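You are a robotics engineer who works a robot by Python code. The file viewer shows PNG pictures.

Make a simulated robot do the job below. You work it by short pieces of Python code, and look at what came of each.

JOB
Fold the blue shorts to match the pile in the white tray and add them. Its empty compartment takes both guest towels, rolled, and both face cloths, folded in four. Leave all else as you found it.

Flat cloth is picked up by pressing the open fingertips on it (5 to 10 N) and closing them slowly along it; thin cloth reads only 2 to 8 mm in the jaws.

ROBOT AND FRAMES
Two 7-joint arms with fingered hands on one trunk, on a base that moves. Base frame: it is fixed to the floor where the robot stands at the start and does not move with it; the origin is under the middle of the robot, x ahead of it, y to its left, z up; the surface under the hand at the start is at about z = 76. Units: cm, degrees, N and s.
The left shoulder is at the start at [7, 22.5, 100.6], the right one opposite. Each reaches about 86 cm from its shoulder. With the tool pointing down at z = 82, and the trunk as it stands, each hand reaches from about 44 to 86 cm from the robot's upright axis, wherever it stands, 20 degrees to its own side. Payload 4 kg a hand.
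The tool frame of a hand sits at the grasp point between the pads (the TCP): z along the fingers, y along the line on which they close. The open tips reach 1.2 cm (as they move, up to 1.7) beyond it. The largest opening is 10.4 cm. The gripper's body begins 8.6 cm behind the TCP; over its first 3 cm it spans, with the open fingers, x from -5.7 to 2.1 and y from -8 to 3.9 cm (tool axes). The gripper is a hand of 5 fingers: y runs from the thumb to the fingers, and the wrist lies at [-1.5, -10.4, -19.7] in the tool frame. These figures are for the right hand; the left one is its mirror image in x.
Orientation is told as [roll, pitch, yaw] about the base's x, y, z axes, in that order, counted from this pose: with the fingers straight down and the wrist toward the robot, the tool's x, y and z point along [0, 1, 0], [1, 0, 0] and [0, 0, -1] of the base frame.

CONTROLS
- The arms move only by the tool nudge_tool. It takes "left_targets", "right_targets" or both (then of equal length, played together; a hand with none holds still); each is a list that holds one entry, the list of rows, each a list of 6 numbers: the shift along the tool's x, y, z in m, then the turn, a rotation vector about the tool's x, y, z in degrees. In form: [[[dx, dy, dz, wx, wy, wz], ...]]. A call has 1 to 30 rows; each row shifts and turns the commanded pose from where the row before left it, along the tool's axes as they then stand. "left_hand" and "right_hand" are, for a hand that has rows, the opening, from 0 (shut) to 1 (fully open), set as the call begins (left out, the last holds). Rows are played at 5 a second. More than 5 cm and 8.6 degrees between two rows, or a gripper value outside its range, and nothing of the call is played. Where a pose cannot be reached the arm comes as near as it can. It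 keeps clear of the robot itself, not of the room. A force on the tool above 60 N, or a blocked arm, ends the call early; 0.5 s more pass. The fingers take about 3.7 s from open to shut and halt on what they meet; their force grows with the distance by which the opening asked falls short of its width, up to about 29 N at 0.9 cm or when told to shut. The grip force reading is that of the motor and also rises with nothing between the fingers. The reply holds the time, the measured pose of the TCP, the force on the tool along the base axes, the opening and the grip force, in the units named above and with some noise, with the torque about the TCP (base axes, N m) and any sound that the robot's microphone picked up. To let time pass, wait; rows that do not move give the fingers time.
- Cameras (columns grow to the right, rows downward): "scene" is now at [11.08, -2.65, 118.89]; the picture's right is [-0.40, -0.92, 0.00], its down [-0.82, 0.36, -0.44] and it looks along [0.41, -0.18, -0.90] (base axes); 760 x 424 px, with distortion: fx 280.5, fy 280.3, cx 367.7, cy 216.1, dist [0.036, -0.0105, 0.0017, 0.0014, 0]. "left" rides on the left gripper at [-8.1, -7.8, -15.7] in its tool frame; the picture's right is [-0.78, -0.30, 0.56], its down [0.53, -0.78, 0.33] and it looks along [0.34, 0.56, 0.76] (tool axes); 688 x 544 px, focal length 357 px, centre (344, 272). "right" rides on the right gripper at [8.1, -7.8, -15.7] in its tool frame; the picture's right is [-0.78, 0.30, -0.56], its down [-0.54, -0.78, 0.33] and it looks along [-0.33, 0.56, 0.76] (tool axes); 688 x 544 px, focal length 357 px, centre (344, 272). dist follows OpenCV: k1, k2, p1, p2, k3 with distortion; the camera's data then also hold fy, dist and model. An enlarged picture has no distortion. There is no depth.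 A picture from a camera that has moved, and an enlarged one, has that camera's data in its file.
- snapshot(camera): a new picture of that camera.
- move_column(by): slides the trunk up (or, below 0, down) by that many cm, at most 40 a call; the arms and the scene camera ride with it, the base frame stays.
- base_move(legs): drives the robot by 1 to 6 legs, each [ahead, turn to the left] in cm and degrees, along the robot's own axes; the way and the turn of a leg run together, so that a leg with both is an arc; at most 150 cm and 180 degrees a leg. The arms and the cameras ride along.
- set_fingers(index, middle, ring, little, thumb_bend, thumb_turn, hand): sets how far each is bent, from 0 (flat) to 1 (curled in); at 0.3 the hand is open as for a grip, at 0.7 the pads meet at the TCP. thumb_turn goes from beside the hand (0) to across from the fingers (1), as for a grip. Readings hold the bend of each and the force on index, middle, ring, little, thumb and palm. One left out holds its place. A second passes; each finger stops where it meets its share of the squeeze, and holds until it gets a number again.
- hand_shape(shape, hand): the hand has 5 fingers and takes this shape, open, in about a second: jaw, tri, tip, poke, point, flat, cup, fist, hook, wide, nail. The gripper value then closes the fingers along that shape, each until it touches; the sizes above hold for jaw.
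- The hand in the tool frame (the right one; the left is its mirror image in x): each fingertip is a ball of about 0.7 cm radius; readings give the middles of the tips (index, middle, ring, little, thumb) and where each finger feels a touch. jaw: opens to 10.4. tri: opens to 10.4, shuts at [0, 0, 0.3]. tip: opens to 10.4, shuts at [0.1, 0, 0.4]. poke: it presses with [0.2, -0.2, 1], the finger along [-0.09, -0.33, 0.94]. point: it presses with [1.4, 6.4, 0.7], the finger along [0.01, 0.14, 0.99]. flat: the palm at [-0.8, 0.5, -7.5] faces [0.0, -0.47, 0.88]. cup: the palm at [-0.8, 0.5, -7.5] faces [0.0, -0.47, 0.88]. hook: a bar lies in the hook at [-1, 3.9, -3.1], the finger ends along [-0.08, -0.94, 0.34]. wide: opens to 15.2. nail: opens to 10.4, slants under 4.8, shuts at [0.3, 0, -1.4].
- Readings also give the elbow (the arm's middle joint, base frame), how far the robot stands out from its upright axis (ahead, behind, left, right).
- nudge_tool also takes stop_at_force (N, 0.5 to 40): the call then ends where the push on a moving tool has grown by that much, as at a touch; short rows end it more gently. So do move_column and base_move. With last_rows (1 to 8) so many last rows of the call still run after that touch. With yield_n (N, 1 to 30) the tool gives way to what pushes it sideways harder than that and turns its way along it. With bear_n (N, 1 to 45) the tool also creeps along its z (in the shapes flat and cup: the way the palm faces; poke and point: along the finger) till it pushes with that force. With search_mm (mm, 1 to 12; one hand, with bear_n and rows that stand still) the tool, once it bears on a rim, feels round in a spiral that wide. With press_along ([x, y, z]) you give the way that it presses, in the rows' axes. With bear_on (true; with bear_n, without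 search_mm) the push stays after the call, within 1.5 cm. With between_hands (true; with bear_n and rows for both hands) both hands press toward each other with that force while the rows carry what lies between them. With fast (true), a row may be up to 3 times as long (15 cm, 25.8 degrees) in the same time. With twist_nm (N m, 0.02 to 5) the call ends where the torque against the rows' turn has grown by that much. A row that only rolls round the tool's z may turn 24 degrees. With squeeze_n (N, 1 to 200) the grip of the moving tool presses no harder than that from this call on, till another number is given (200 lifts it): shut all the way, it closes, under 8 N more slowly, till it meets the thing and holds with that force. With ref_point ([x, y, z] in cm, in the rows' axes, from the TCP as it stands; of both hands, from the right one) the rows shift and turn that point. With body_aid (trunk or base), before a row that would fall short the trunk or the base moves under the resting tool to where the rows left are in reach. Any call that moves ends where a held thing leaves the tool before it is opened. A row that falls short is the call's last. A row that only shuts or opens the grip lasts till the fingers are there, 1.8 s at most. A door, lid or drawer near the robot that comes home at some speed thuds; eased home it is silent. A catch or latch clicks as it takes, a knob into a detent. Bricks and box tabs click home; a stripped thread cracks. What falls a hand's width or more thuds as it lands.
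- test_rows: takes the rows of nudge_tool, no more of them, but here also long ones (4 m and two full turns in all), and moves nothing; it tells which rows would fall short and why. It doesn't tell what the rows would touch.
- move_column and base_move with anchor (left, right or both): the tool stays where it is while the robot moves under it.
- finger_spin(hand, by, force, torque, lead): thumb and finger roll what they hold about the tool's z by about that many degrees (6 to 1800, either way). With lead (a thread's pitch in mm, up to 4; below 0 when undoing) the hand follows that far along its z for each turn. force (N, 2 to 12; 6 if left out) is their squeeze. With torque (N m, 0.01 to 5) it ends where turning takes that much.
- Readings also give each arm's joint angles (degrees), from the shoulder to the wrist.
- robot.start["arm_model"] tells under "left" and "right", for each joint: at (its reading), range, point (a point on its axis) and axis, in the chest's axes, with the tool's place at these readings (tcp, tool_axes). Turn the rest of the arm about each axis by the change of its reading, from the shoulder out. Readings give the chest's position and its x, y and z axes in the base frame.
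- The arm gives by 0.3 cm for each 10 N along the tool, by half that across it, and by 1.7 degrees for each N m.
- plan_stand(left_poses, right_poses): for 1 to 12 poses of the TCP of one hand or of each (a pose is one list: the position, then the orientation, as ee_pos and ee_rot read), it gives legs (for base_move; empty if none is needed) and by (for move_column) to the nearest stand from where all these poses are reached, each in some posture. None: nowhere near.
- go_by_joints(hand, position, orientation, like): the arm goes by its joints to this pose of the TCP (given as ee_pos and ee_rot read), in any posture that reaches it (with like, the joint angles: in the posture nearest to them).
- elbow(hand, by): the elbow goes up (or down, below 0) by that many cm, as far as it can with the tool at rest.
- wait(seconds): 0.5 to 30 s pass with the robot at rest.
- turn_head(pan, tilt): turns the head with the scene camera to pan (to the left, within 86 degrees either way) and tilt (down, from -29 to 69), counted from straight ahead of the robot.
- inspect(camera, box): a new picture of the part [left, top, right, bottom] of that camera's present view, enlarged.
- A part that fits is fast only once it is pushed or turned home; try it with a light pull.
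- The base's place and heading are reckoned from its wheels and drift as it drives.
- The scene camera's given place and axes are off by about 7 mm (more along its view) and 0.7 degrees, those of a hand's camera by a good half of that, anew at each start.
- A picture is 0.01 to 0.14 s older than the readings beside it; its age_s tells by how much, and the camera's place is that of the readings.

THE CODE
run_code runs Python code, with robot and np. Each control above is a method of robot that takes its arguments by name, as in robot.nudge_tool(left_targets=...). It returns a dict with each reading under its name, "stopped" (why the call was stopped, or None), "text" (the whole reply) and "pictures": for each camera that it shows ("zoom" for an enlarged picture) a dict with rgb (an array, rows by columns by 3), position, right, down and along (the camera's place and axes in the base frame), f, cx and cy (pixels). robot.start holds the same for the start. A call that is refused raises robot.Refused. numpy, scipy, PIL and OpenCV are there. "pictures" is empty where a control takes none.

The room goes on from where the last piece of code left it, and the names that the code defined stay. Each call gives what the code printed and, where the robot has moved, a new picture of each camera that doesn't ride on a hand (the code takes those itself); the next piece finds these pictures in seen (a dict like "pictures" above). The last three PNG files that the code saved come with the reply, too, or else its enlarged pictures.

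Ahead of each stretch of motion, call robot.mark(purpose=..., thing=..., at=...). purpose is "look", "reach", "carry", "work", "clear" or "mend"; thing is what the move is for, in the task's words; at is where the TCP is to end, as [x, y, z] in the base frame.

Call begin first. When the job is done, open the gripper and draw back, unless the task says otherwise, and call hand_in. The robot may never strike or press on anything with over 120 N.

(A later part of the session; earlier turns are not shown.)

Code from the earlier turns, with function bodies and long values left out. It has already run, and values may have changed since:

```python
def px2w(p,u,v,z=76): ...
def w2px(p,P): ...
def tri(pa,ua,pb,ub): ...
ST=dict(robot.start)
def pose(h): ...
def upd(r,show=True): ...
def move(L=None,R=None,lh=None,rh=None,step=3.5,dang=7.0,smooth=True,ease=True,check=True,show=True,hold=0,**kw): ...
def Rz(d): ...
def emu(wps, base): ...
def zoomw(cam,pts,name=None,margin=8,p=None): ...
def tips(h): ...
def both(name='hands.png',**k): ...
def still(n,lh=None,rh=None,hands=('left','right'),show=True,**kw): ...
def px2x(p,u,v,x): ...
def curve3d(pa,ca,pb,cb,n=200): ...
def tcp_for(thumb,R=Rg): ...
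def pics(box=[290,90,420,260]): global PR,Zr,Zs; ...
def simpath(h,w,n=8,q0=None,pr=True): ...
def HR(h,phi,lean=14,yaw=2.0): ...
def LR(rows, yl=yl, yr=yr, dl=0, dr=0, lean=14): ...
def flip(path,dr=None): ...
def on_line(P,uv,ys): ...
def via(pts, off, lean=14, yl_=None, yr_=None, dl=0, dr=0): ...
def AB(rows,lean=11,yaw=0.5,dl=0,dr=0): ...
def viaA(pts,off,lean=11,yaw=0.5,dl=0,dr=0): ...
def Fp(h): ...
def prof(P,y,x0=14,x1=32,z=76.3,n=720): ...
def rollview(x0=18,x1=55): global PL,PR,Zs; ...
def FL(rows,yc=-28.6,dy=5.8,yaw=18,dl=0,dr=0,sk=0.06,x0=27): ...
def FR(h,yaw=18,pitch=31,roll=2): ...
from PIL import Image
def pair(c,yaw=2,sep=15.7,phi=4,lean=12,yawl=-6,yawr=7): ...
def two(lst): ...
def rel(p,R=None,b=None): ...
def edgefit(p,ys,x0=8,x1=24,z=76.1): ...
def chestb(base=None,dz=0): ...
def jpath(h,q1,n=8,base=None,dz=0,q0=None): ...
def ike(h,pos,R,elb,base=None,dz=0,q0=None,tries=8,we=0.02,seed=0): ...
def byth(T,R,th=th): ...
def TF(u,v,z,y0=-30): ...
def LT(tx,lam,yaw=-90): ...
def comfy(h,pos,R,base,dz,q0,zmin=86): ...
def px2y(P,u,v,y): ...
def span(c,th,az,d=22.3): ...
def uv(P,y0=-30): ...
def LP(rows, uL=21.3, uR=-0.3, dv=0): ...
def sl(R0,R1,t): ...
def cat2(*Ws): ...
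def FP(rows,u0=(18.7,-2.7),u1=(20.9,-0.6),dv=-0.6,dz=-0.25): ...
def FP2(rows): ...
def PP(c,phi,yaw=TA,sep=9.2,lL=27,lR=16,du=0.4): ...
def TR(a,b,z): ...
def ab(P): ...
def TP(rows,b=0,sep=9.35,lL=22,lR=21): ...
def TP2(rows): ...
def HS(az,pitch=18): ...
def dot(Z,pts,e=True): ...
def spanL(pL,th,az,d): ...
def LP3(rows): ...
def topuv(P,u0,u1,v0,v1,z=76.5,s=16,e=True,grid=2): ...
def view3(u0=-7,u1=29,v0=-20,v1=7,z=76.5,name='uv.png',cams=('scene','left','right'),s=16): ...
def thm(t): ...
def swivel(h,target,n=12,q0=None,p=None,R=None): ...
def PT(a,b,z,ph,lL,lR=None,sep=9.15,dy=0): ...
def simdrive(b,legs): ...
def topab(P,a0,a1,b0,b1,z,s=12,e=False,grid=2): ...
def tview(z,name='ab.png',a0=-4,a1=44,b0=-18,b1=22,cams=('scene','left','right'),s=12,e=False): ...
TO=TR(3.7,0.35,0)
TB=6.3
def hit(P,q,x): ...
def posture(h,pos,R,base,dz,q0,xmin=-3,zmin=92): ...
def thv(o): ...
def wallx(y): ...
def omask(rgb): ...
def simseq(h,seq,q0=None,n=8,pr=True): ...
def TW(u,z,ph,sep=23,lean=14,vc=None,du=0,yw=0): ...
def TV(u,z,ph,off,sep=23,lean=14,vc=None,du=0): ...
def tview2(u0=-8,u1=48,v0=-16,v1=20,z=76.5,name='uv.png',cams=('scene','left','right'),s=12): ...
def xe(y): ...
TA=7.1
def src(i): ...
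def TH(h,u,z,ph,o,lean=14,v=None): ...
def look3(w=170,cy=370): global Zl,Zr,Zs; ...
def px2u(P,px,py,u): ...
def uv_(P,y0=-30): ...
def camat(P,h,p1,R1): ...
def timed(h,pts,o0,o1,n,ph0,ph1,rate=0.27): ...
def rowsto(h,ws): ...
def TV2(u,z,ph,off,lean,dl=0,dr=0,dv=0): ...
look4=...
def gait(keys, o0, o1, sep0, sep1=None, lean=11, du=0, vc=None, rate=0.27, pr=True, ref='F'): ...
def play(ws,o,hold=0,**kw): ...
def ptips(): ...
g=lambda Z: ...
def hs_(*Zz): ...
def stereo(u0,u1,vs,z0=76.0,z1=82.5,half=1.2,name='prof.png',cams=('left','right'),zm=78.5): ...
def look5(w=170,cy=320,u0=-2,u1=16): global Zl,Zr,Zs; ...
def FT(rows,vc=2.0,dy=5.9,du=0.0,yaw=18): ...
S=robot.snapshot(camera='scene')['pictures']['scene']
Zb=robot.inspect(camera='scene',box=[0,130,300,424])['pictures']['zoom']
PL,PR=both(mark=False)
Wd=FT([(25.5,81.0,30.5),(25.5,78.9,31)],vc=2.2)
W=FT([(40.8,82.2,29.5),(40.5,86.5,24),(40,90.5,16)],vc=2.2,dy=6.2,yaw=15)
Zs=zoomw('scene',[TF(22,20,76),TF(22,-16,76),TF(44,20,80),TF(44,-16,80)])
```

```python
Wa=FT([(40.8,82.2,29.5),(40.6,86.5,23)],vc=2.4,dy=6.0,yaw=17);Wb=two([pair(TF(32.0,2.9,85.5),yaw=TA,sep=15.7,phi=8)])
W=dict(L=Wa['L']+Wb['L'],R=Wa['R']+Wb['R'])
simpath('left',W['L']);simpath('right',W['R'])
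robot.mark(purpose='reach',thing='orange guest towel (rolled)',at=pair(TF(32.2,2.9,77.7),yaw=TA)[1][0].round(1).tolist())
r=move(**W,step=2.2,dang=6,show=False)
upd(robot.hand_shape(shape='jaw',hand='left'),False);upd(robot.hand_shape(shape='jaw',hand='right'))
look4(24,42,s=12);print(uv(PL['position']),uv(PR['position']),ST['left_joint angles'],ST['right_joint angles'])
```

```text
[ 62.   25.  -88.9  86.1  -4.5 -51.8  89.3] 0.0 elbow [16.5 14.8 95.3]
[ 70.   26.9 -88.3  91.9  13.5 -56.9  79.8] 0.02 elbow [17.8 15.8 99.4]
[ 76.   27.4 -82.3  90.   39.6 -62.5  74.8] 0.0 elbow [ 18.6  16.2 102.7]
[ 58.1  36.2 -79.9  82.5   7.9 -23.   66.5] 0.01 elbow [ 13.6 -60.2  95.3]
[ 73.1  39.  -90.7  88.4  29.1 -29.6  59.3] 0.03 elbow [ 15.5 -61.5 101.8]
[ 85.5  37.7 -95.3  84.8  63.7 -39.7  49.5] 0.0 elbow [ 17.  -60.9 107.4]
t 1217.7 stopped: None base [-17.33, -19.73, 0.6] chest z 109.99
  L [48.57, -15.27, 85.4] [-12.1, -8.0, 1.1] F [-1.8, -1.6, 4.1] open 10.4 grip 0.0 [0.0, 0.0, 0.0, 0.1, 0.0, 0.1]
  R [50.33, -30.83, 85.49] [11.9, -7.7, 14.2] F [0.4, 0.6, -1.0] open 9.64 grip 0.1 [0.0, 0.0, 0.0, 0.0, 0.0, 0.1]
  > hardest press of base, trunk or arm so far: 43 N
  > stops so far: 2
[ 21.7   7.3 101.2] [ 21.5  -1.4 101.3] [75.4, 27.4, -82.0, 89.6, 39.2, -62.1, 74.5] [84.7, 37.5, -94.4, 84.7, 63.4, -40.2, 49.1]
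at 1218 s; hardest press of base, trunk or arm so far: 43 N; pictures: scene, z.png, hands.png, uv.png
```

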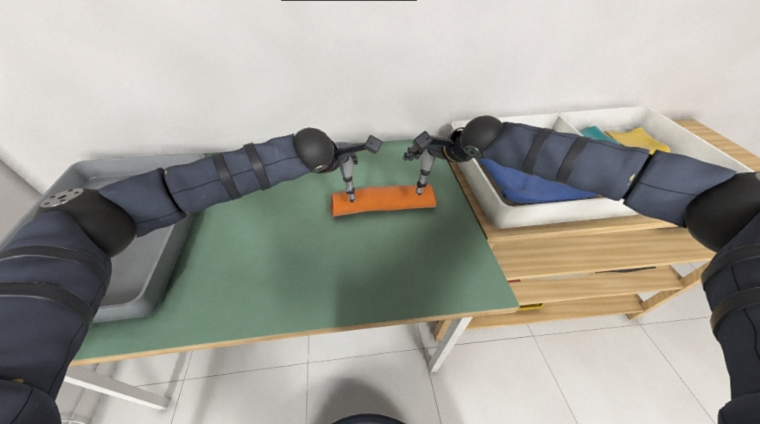

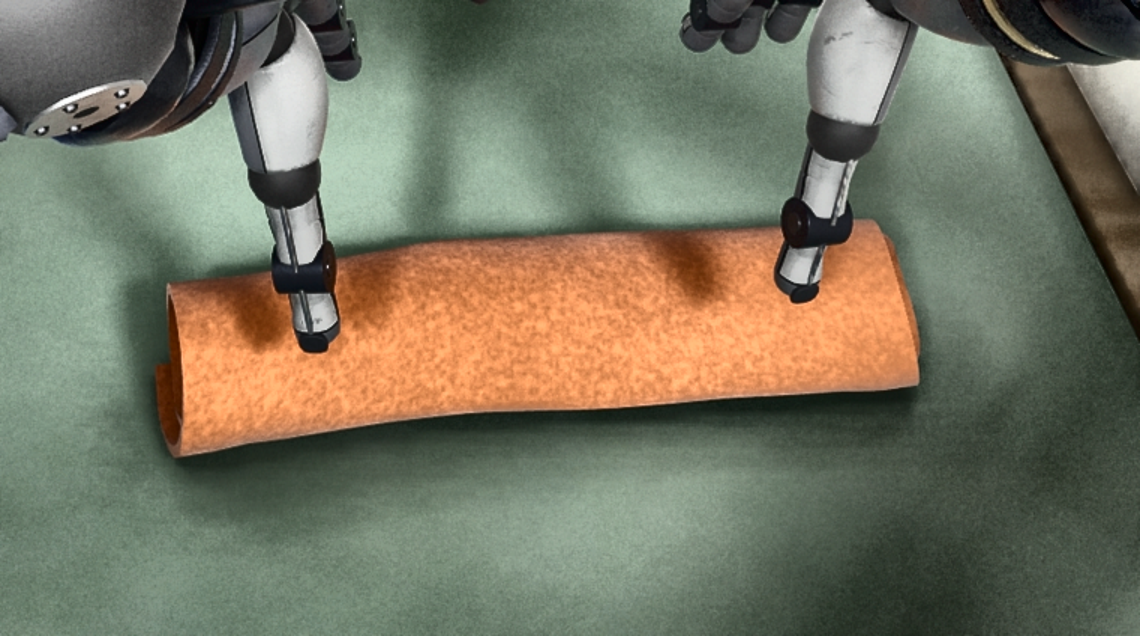

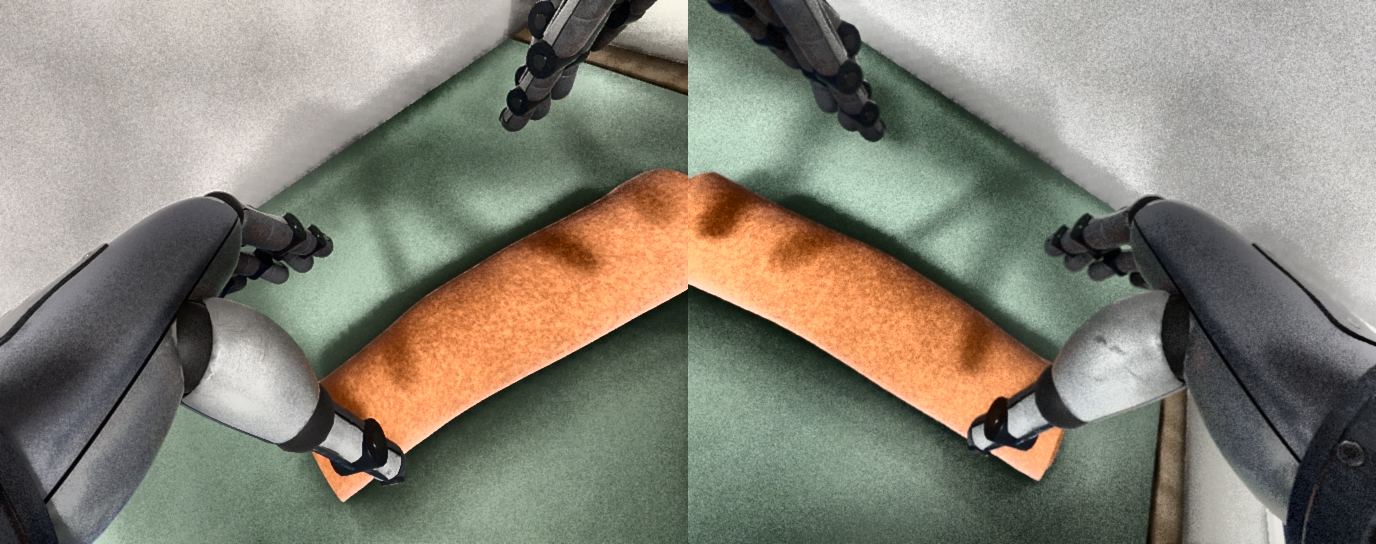

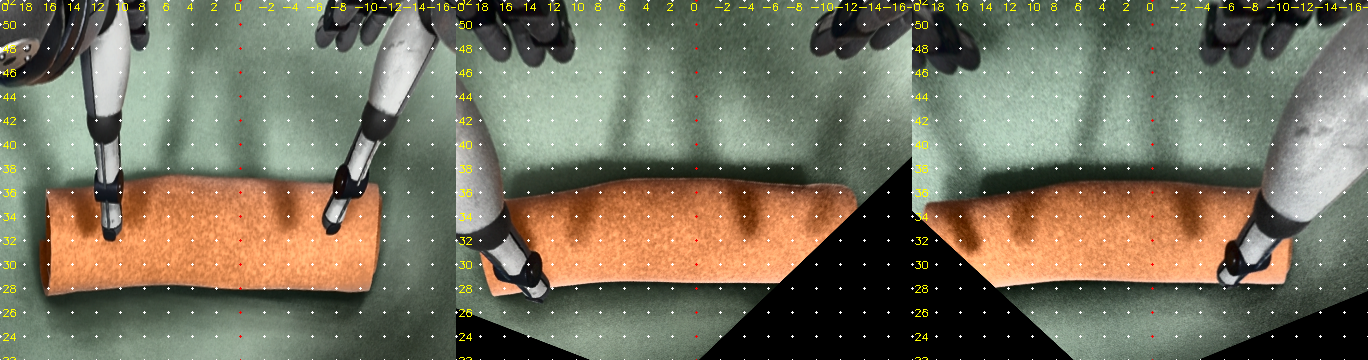

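```python
stereo(26,39,[7,3,-1],name='prof.png')
S=robot.snapshot(camera='scene')['pictures']['scene']
tview(84.7,'ab.png',a0=-8,a1=46,b0=-22,b1=56,cams=('scene',),s=10)
print(TO,TB,ST['robot x, y, heading'] if 'robot x, y, heading' in ST else None)
```

```text
[  42.9644302 -103.3799586    0.       ] 6.3 [-17.33, -19.73, 0.6]
at 1218 s; hardest press of base, trunk or arm so far: 43 N; pictures: prof.png, ab.png
```

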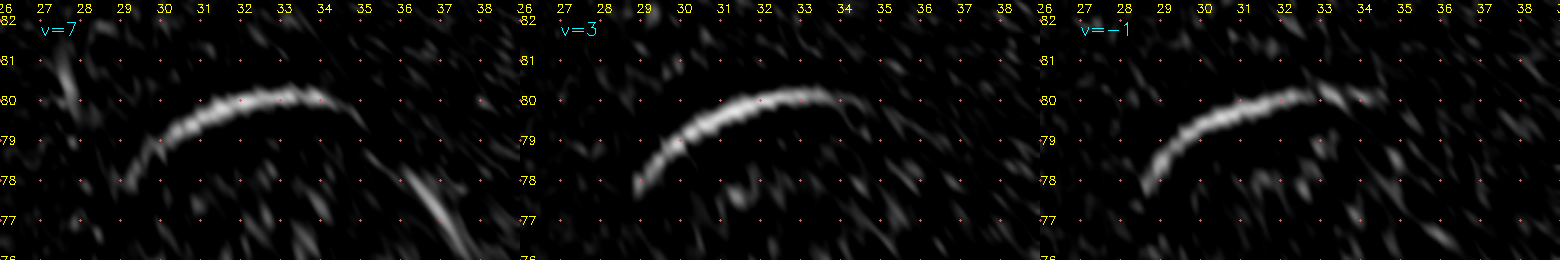

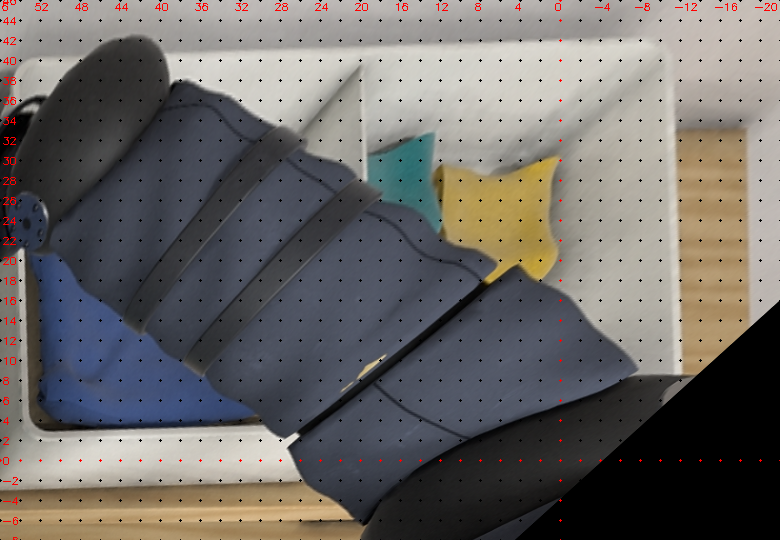

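```python
def pr_(u,z,phi=4,du=0.0,sep=15.7,v=2.9):
    a,b=pair(TF(u,v,z),yaw=TA,sep=sep,phi=phi);d=Rz(TA)@[du/2,0,0]
    return (a[0]+d,a[1]),(b[0]-d,b[1])
W=two([pr_(32.05,81.5,5,-0.3),pr_(32.1,77.7,4,-0.3)])
r=move(**W,lh=0.97,rh=0.97,step=2.0,show=False);ptips()
if not r['stopped']:
    r=still(14,lh=0.17,rh=0.17,squeeze_n=7);ptips()
    look5(u0=24,u1=42)
```

```text
[[37.3, 9.5, 77.8], [37.7, 11.1, 77.5], [37.9, 12.8, 77.5], [37.8, 14.8, 79.1], [26.1, 11.3, 77.0]] [[37.8, -3.7, 77.9], [38.1, -5.3, 77.5], [38.3, -7.0, 77.5], [38.2, -8.9, 79.0], [26.4, -5.6, 77.2]]
t 1223.8 stopped: None base [-17.33, -19.73, 0.6] chest z 109.68
  L [48.24, -15.41, 77.84] [-12.0, -4.2, 1.1] F [1.6, -3.3, 4.7] open 1.3 grip 0.9 [0.0, 0.0, 0.0, 0.0, 0.0, 0.0]
  R [50.6, -30.87, 77.95] [12.0, -4.1, 13.9] F [0.7, 0.4, 4.1] open 1.13 grip 0.6 [0.0, 0.0, 0.1, 0.0, 0.1, 0.0]
  > left joints allow a turn about the tool's z of: [40.0, -100.0]
  > right joints allow a turn about the tool's z of: [110.0, -10.0]
  > hardest press of base, trunk or arm so far: 43 N
  > stops so far: 2
[[33.3, 9.9, 77.7], [33.4, 11.6, 77.3], [32.9, 13.3, 77.2], [33.0, 15.0, 78.2], [29.9, 10.7, 77.3]] [[33.4, -4.0, 77.6], [33.5, -5.7, 77.3], [33.2, -7.5, 77.5], [33.4, -9.2, 78.3], [30.1, -4.9, 77.4]]
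at 1224 s; hardest press of base, trunk or arm so far: 43 N; pictures: scene, h.png, z.png
```

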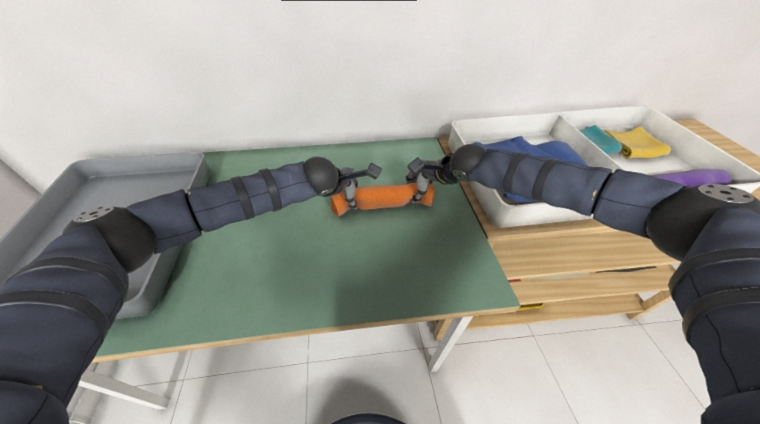

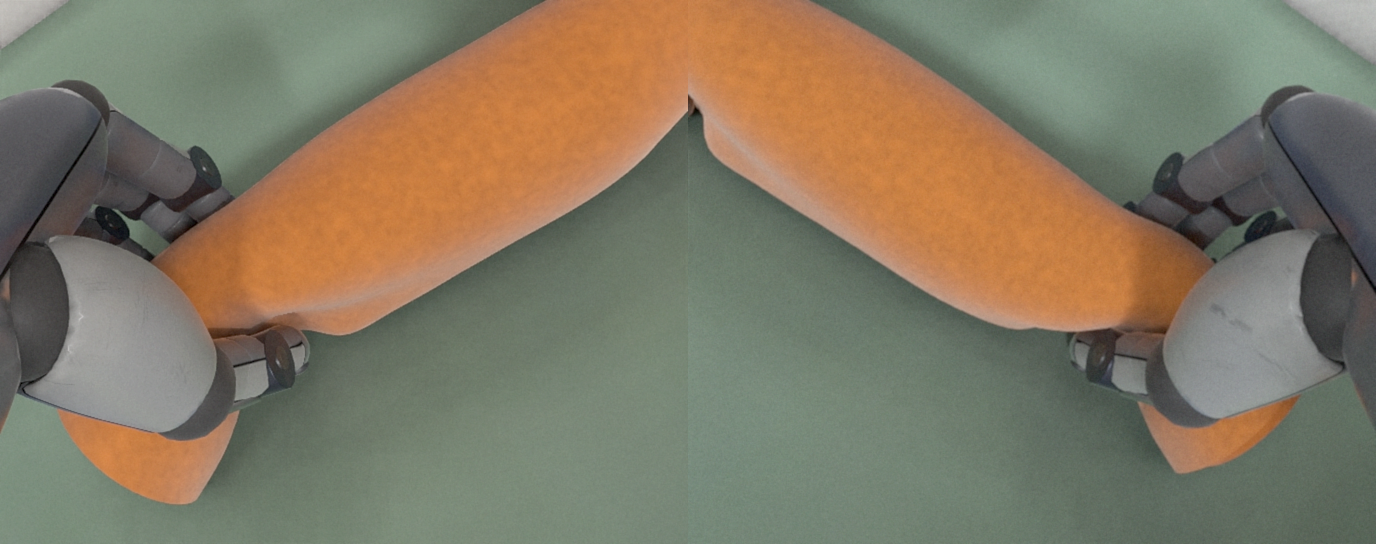

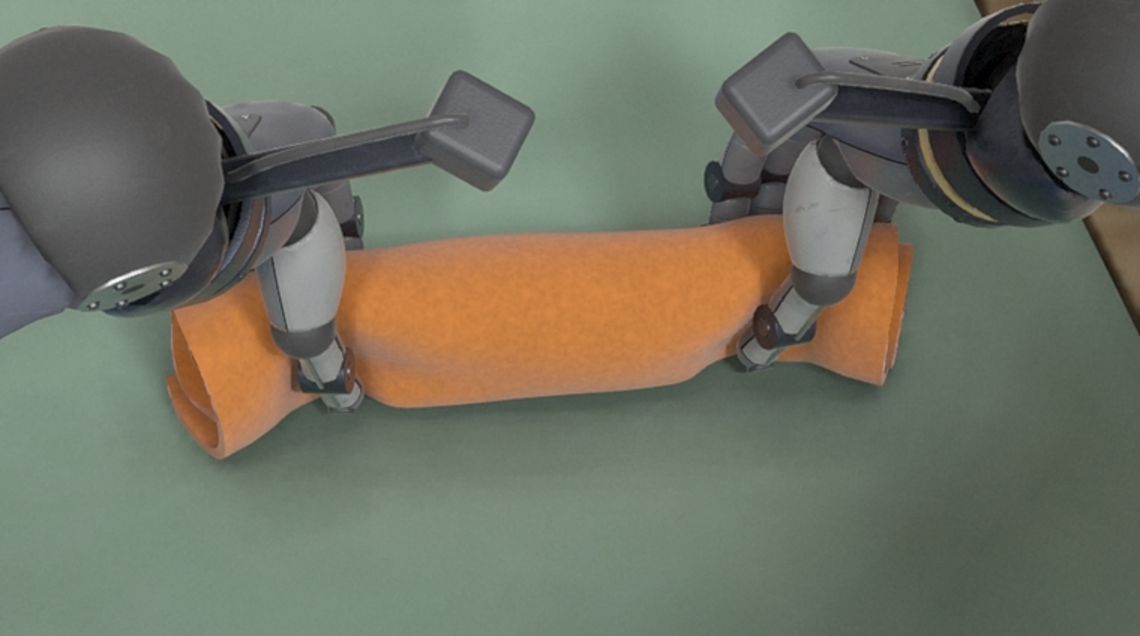

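```python
TO_old,TB_old=TO.copy(),TB
TO=TR(4.0,3.5,0);TB=8.1;print(TO)
b0=ST['robot x, y, heading']
legs=[[0,-83],[51,0],[18,73]];simdrive(b0,legs)
b=[1.0,-82.5,-9.4]
print(ab([b[0],b[1],0]))
Wt=two([pair(TR(18.5,0,94),yaw=TB,sep=15.7),pair(TR(18.5,0,82),yaw=TB,sep=15,lean=8.5),pair(TR(15.3,0,78.3),yaw=TB,sep=15.3,lean=8.5)])
eL=emu(Wt['L'],b);eR=emu(Wt['R'],b)
cf=(eL[0][0]+eR[0][0])/2;print(cf,(pose('left')[0]+pose('right')[0])/2)
simpath('left',eL);simpath('right',eR)
```

```text
[ 46.55620393 -99.46215802   0.        ]
-17.3 -19.7 -82.4
-10.6 -70.3 -82.4
1.1 -82.4 -9.4
[-42.7  23.2   0. ]
[ 48.06409169 -22.77619898  94.        ] [ 49.42  -23.14   77.895]
[ 83.8  25.6 -77.4  95.1  46.7 -82.   83. ] 0.0 elbow [ 19.7  15.3 106.8]
[ 74.4  23.2 -85.   90.9  35.8 -75.3  87.2] 0.03 elbow [ 19.3  13.9 101.5]
[ 70.5  23.4 -87.5  95.1  30.7 -76.2  92.7] 0.01 elbow [18.6 14.  99.4]
[ 93.2  35.1 -90.8  76.8  89.8 -49.2  21.6] 0.0 elbow [ 17.9 -59.6 111.3]
[ 84.   33.1 -96.8  76.1  78.1 -38.   26.8] 0.0 elbow [ 18.4 -58.6 106.5]
[ 80.9  37.2 -98.9  82.8  70.4 -34.6  33.5] 0.01 elbow [ 16.9 -60.6 105.1]
at 1224 s; hardest press of base, trunk or arm so far: 43 N; pictures: none, as the robot has not moved
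```

```python
robot.mark(purpose='carry',thing='orange guest towel (rolled)',at=pair(TR(15.3,0,78.3),yaw=TB)[1][0].round(1).tolist())
r=still(4,lh=0.05,rh=0.05,squeeze_n=5,show=False)
W=two([pr_(32.1,80,4,-0.3),pair(TF(31.8,2.9,86),yaw=11),pair(cf,yaw=18.1)])
r=move(**W,step=1.7,dang=4);ptips()
PL,PR=both('hands.png',mark=False)
Z=zoomw('scene',[cf+[-6,18,-7],cf+[-6,-18,-7],cf+[6,18,8],cf+[6,-18,8]]);Image.fromarray(g(Z)).resize((1140,636)).save('z.png')
```

```text
t 1228.0 stopped: None base [-17.33, -19.73, 0.6] chest z 109.7
  L [45.75, -15.3, 93.92] [-11.9, -3.8, 12.3] F [-1.1, -1.4, 2.3] open 1.36 grip 5.3 [0.0, 0.1, 0.0, 0.0, 0.0, 0.1]
  R [50.48, -30.27, 93.72] [12.0, -4.1, 25.1] F [0.1, 0.1, -1.6] open 0.25 grip 0.6 [0.0, 0.0, 0.0, 0.1, 0.0, 0.1]
  > left joints allow a turn about the tool's z of: [150.0, -110.0]
  > right joints allow a turn about the tool's z of: [120.0, -70.0]
  > hardest press of base, trunk or arm so far: 43 N
  > stops so far: 2
[[30.6, 10.6, 93.7], [30.4, 12.3, 93.4], [29.9, 13.8, 93.5], [29.7, 15.5, 94.3], [27.8, 10.9, 93.6]] [[32.9, -3.2, 93.4], [33.2, -5.0, 93.0], [33.2, -6.8, 93.0], [33.8, -8.4, 94.1], [30.1, -4.6, 93.2]]
at 1228 s; hardest press of base, trunk or arm so far: 43 N; pictures: scene, hands.png, z.png
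```

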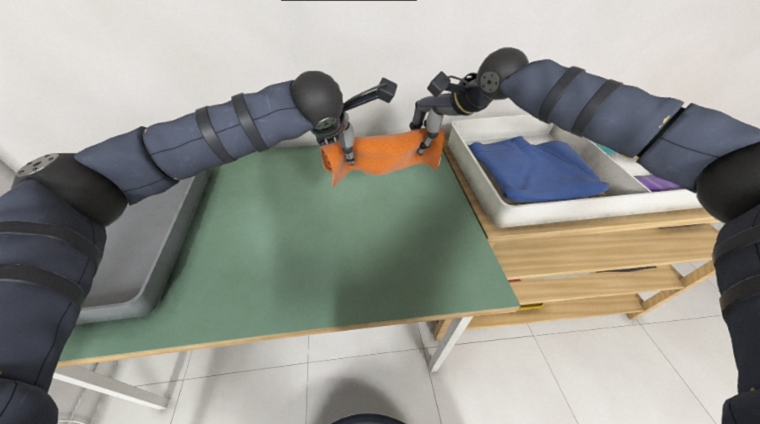

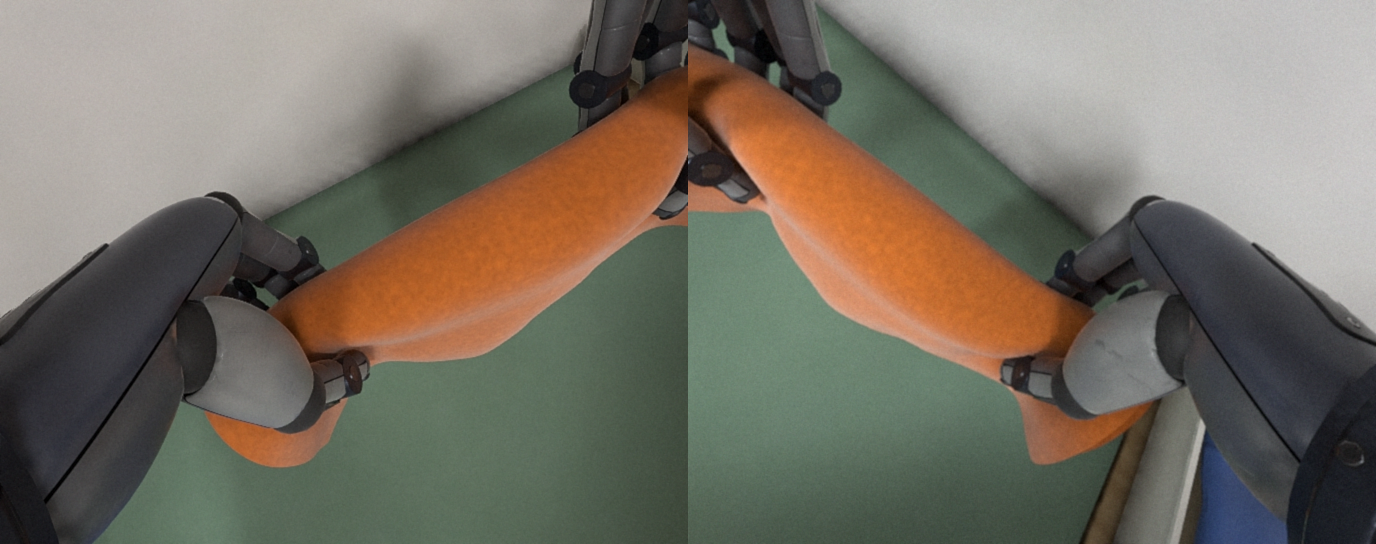

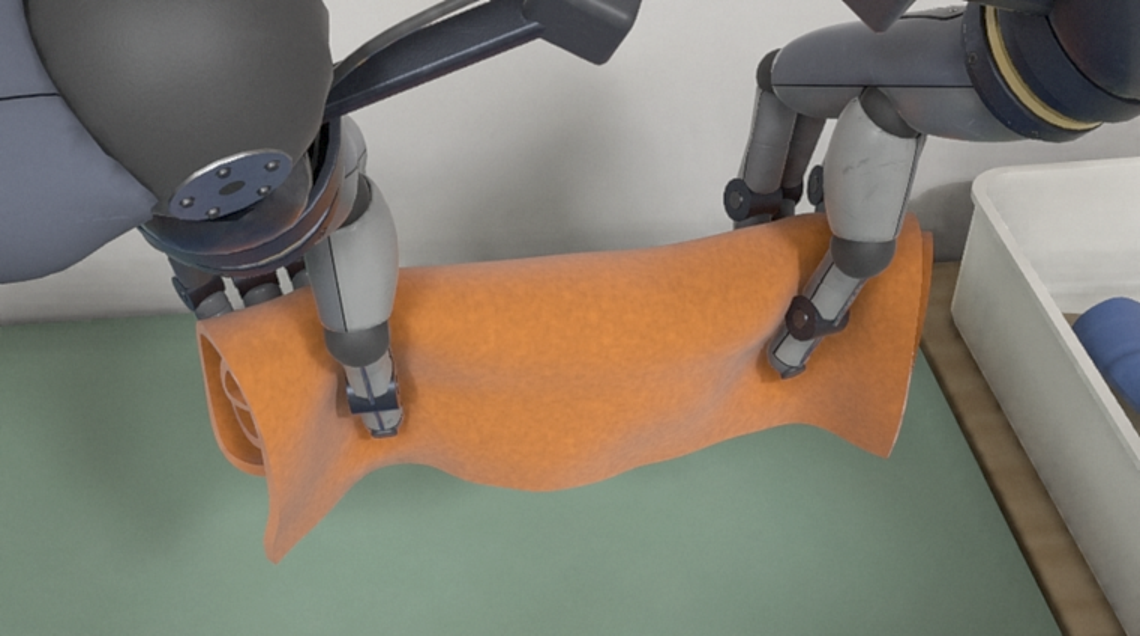

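```python
r=upd(robot.base_move(legs=legs))
PL,PR=both('hands.png',mark=False)
tview(84.7,'ab.png',a0=-6,a1=44,b0=-20,b1=22,s=11)
print(ab((pose('left')[0]+pose('right')[0])/2),ab(PL['position']),ab(PR['position']))
```

```text
t 1237.9 stopped: None base [-1.63, -82.42, -9.6] chest z 109.7
  L [61.28, -88.39, 93.94] [-11.8, -3.8, 2.4] F [0.7, -1.6, 3.9] open 1.18 grip 5.6 [0.0, 0.0, 0.1, 0.1, 0.1, 0.1]
  R [63.37, -103.96, 93.63] [11.8, -3.9, 15.5] F [0.1, 0.8, -0.7] open 0.25 grip 0.4 [0.0, 0.0, 0.0, 0.1, 0.0, 0.0]
  > hardest press of base, trunk or arm so far: 43 N
  > stops so far: 2
[16.1  1.  93.8] [  6.8   5.1 110.4] [  6.5  -3.3 110. ]
at 1239 s; hardest press of base, trunk or arm so far: 43 N; pictures: scene, hands.png, ab.png
```

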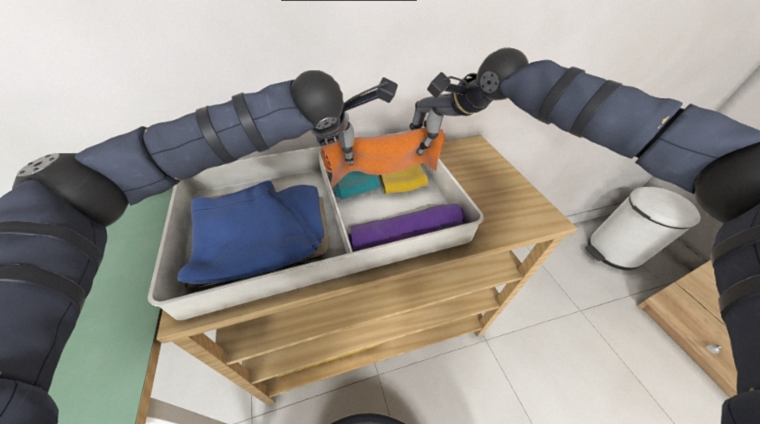

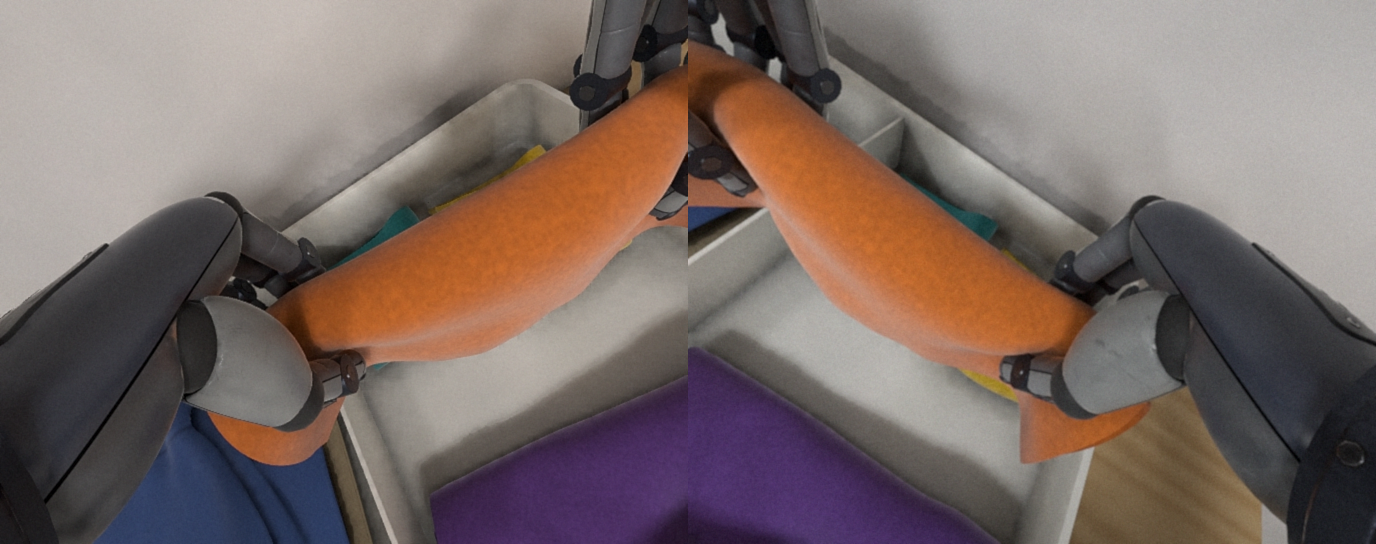

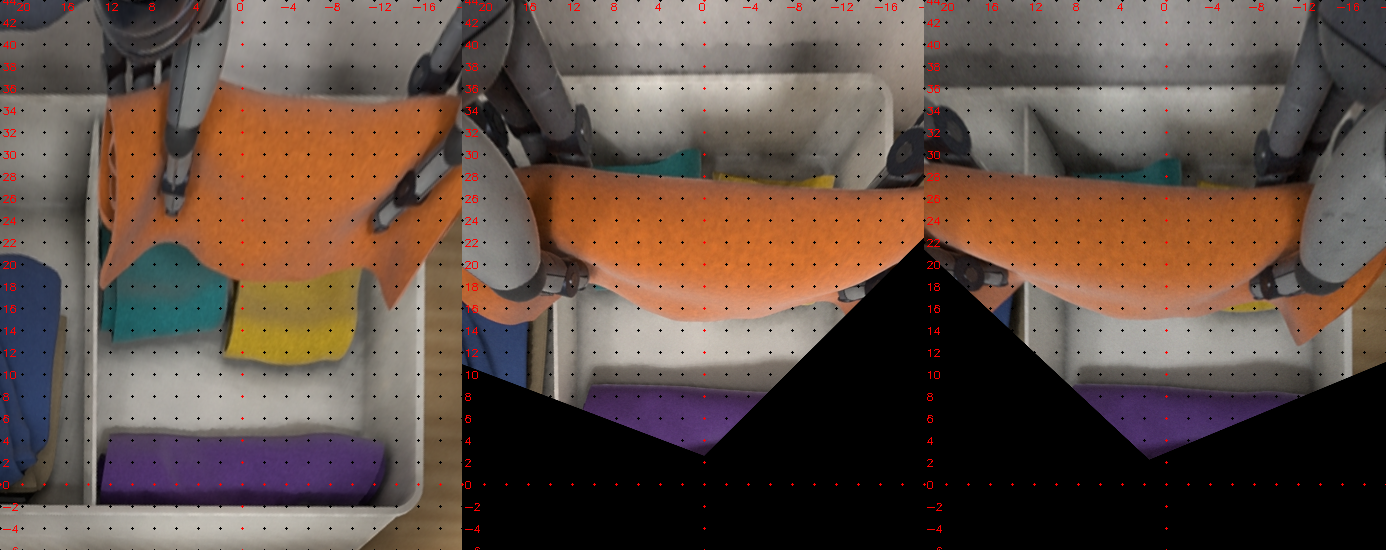

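```python
TO=TR(-1.6,-1.35,0);TB=7.9
tview(77.2,'ab.png',a0=-4,a1=40,b0=-18,b1=18,s=13)
tview(79.0,'ab2.png',a0=-4,a1=24,b0=-18,b1=18,s=13)
print(ab(pose('left')[0]),ab(pose('right')[0]),ab(PL['position']),ab(PR['position']),ab(seen['scene']['position']))
# ends of the held roll
S=zoomw('scene',[TR(10,18,86),TR(10,-18,86),TR(24,18,102),TR(24,-18,102)]);Image.fromarray(g(S)).resize((1140,636)).save('z.png')
```

```text
[17.7 10.3 93.9] [17.6 -5.4 93.6] [  8.4   6.4 110.4] [  8.1  -1.9 110. ] [-31.1  21.1 130.1]
at 1239 s; hardest press of base, trunk or arm so far: 43 N; pictures: ab.png, ab2.png, z.png
```

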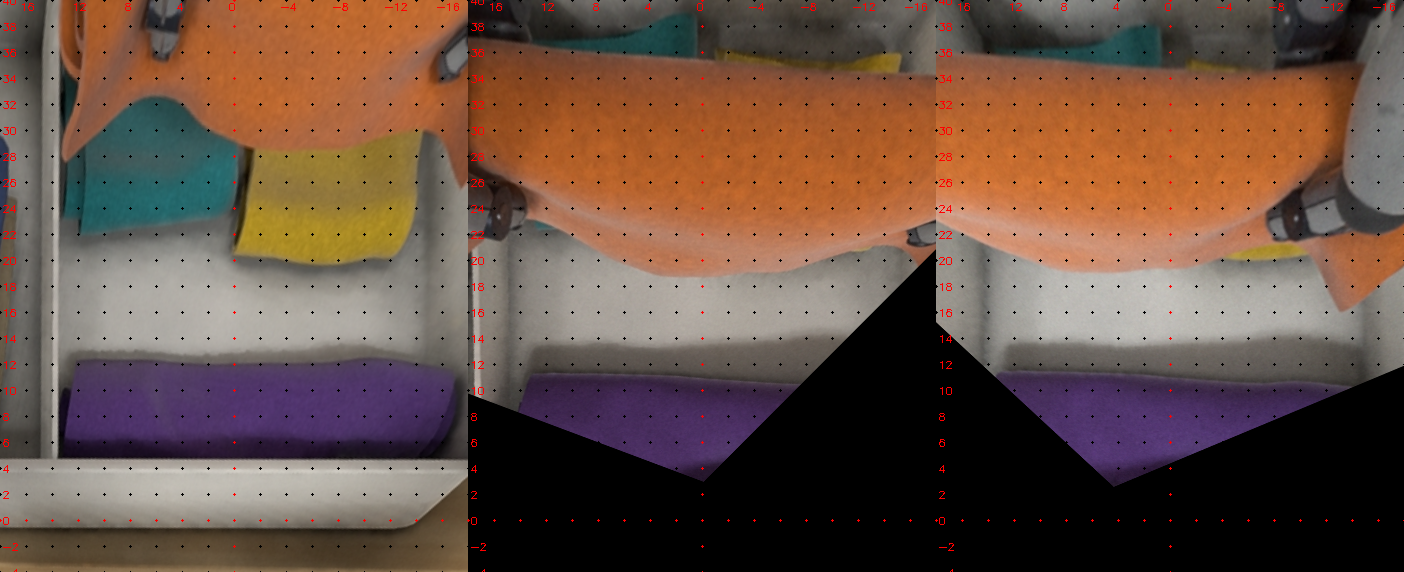

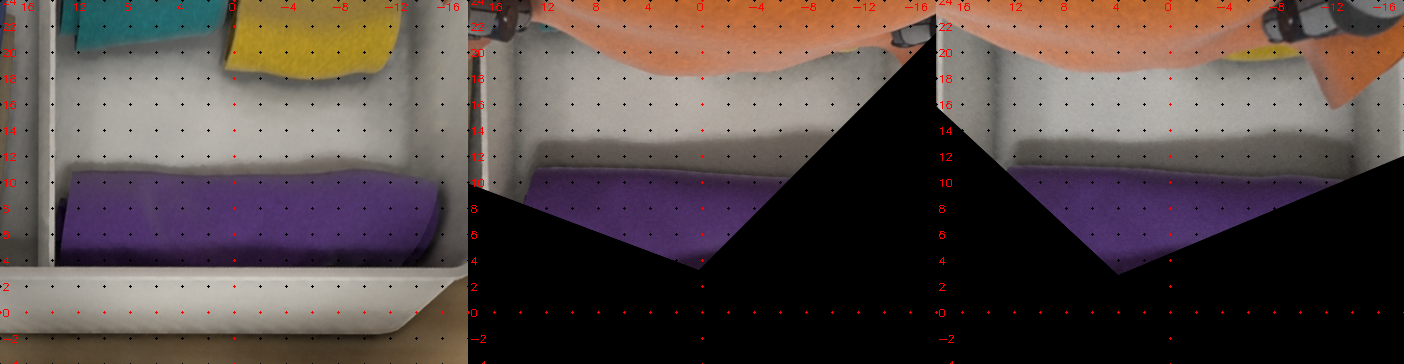

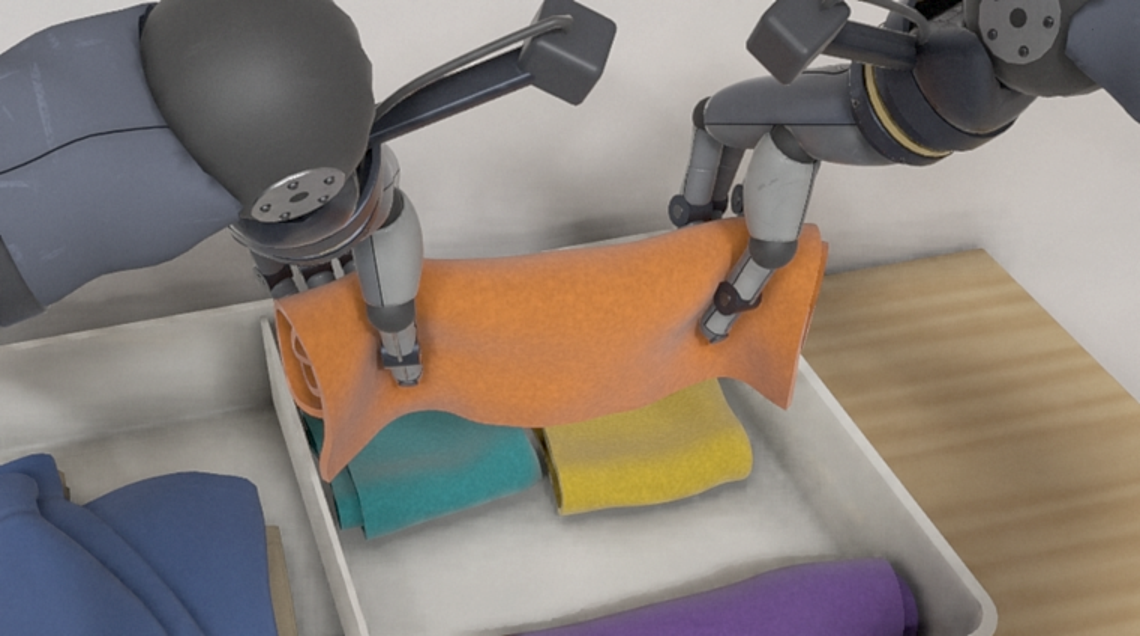

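```python
print(ab(tri([(S,786/1.5,408/1.5),(PR,1023-688,462)])[0]) if False else '')
def tri2(obs):
    A=np.zeros((3,3));bb=np.zeros(3)
    for P,x,y in obs:
        c=np.array(P['position']);d=px2w(P,x,y,60)-c;d/=np.linalg.norm(d);M=np.eye(3)-np.outer(d,d);A+=M;bb+=M@c
    X=np.linalg.solve(A,bb);return ab(X),[np.linalg.norm(w2px(P,X)-[x,y]).round(1) for P,x,y in obs]
print('R tail corner',tri2([(S,786/1.5,408/1.5),(PR,335,462)]))
print('mid tail',[ (ab(p[:3]),p[3].round(1)) for p in curve3d(S,np.array([(420,410),(470,418),(520,426),(570,423),(620,410),(680,388)])/1.5,PL,[(370,362),(430,361),(490,351),(540,315),(585,285),(640,235)])])
for z in (88,89,90): print(z,ab(px2w(S,328/1.5,482/1.5,z)))
for z in (96,97,98): print(z,ab(px2w(S,278/1.5,300/1.5,z)),ab(px2w(S,827/1.5,245/1.5,z)))
```

```text
R tail corner (array([13.4, -9.4, 88.4]), [np.float64(0.7), np.float64(0.9)])
mid tail [(array([17.1,  9.4, 90. ]), np.float64(0.0)), (array([15.9,  7.2, 89.8]), np.float64(0.0)), (array([15.2,  4.7, 89.3]), np.float64(0.0)), (array([15.3,  2. , 88.7]), np.float64(0.0)), (array([15.6, -0.9, 88.6]), np.float64(0.0)), (array([16.1, -4.4, 88.9]), np.float64(0.0))]
88 [15.4 14.7 88. ]
89 [14.3 14.8 89. ]
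90 [13.2 15.  90. ]
96 [19.6 15.4 96. ] [ 16.2 -11.4  96. ]
97 [18.1 15.5 97. ] [ 14.8 -10.4  97. ]
98 [16.6 15.7 98. ] [13.4 -9.5 98. ]
at 1239 s; hardest press of base, trunk or arm so far: 43 N; pictures: none, as the robot has not moved
```

```python
W=two([pair(TR(19.8,0.4,89),yaw=TB,sep=15.2,lean=9.5),pair(TR(20.2,0.25,82.0),yaw=TB,sep=14.9,lean=8.5)])
simpath('left',W['L']);simpath('right',W['R'])
robot.mark(purpose='carry',thing='orange guest towel (rolled)',at=pair(TR(15.0,0.2,78.3),yaw=TB,sep=15.2)[1][0].round(1).tolist())
r=move(**W,step=2.0,stop_at_force=8)
def look6():
    global PL,PR,S
    PL=robot.snapshot(camera='left')['pictures']['left'];PR=robot.snapshot(camera='right')['pictures']['right']
    Image.fromarray((255*(np.hstack([PL['rgb'],PR['rgb']])/255.)**0.7).astype(np.uint8)).save('hands.png')
    S=zoomw('scene',[TR(0,18,76),TR(0,-18,76),TR(36,18,82),TR(36,-18,82)]);Image.fromarray(g(S)).resize((1140,636)).save('z.png')
    print([ab(t).tolist() for t in tips('left')],[ab(t).tolist() for t in tips('right')])
look6()
```

```text
[ 80.8  20.2 -80.9  85.7  42.7 -77.3  81.4] 0.01 elbow [ 41.3 -56.9 104.9]
[ 75.2  18.5 -84.5  81.5  37.1 -71.7  83.4] 0.01 elbow [ 40.8 -57.7 101.7]
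[ 87.9  32.3 -90.5  70.1  86.9 -45.9  17.2] 0.01 elbow [  27.4 -126.   108.6]
[ 81.9  30.2 -92.7  66.6  83.7 -39.4  16.4] 0.01 elbow [  27.8 -125.   105.5]
t 1244.9 stopped: None base [-1.63, -82.42, -9.6] chest z 109.66
  L [64.08, -90.61, 81.98] [-8.7, -4.1, 1.9] F [-0.8, -0.9, 3.3] open 1.16 grip 4.6 [0.1, 0.1, 0.0, 0.1, 0.0, 0.0]
  R [66.09, -105.37, 82.05] [8.5, -4.2, 15.0] F [0.6, -0.6, 0.2] open 0.25 grip 0.8 [0.1, 0.1, 0.0, 0.0, 0.0, 0.0]
  > left joints allow a turn about the tool's z of: [120.0, -80.0]
  > right joints allow a turn about the tool's z of: [100.0, -50.0]
  > hardest press of base, trunk or arm so far: 43 N
  > stops so far: 2
[[21.2, 6.9, 81.8], [21.4, 8.6, 81.5], [21.3, 10.3, 81.5], [21.3, 11.9, 82.6], [18.7, 8.1, 81.7]] [[20.9, -6.5, 81.7], [20.9, -8.1, 81.4], [20.6, -9.9, 81.5], [20.9, -11.5, 82.7], [18.2, -6.9, 81.5]]
at 1245 s; hardest press of base, trunk or arm so far: 43 N; pictures: scene, hands.png, z.png
```

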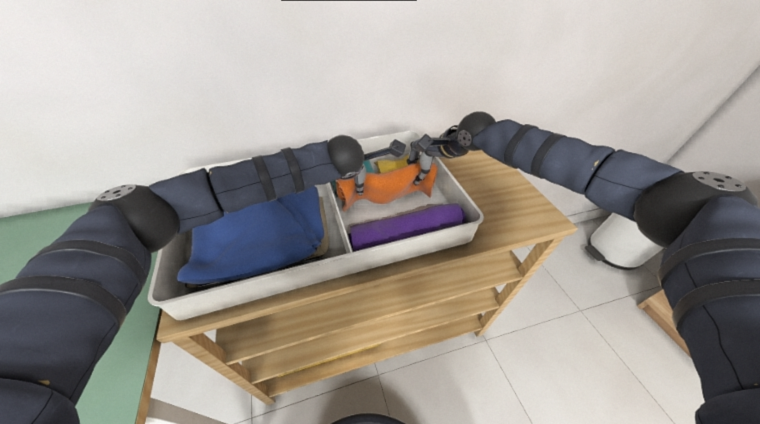

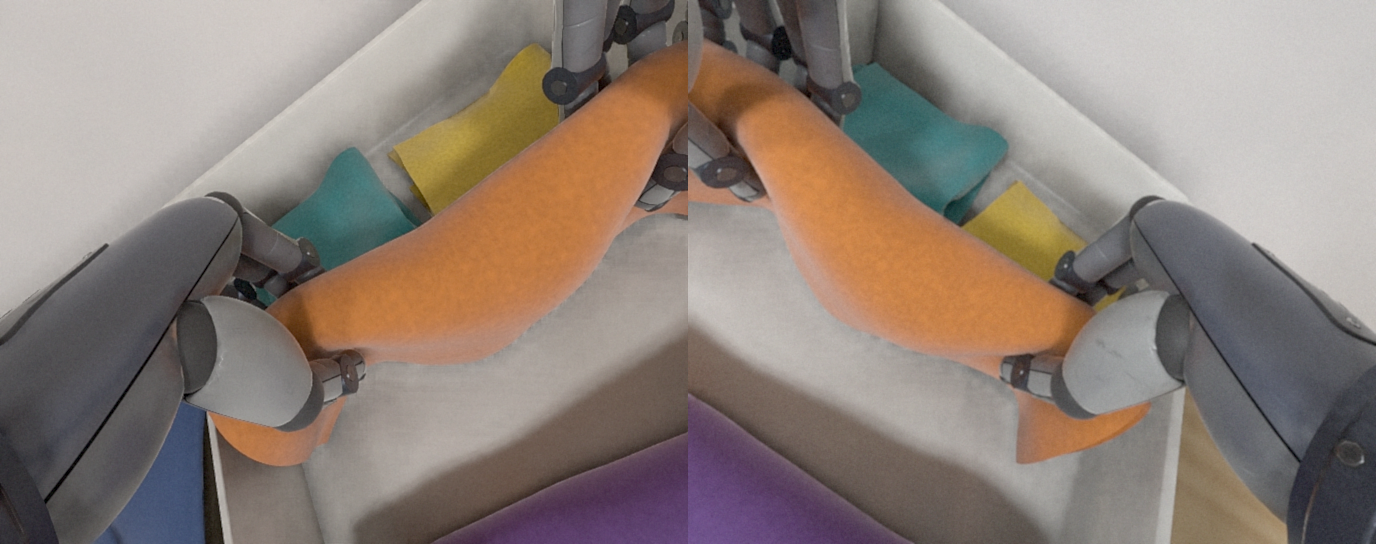

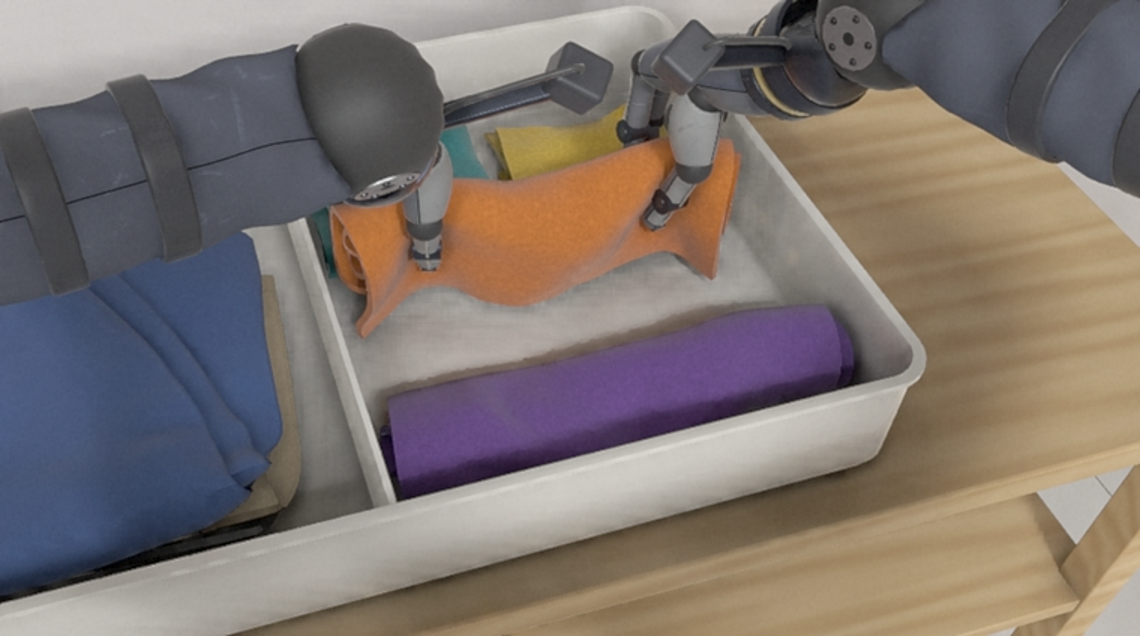

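```python
W=two([pair(TR(19.3,0.25,80.4),yaw=TB,sep=15.0,lean=8.5),pair(TR(17.6,0.25,79.0),yaw=TB,sep=15.3,lean=8.5),pair(TR(15.0,0.25,78.3),yaw=TB,sep=15.5,lean=8.5,phi=3)])
r=move(**W,step=1.0,stop_at_force=8)
look6()
```

```text
t 1248.0 stopped: None base [-1.63, -82.42, -9.6] chest z 109.76
  L [58.89, -91.07, 78.52] [-8.2, -3.3, 2.1] F [2.3, 0.0, 7.0] open 1.18 grip 5.0 [0.0, 0.1, 0.1, 0.0, 0.0, 0.0]
  R [61.04, -106.35, 78.57] [8.5, -3.3, 14.8] F [1.2, -0.6, 3.8] open 0.26 grip 0.6 [0.0, 0.0, 0.1, 0.0, 0.0, 0.0]
  > left joints allow a turn about the tool's z of: [60.0, -100.0]
  > right joints allow a turn about the tool's z of: [130.0, -70.0]
  > hardest press of base, trunk or arm so far: 43 N
  > stops so far: 2
[[16.0, 7.1, 78.3], [16.2, 8.9, 78.0], [16.0, 10.6, 78.1], [16.1, 12.2, 79.2], [13.5, 8.1, 78.2]] [[15.7, -6.8, 78.2], [15.8, -8.4, 77.9], [15.5, -10.2, 78.0], [15.7, -11.8, 79.2], [12.9, -7.4, 78.1]]
at 1248 s; hardest press of base, trunk or arm so far: 43 N; pictures: scene, hands.png, z.png
```

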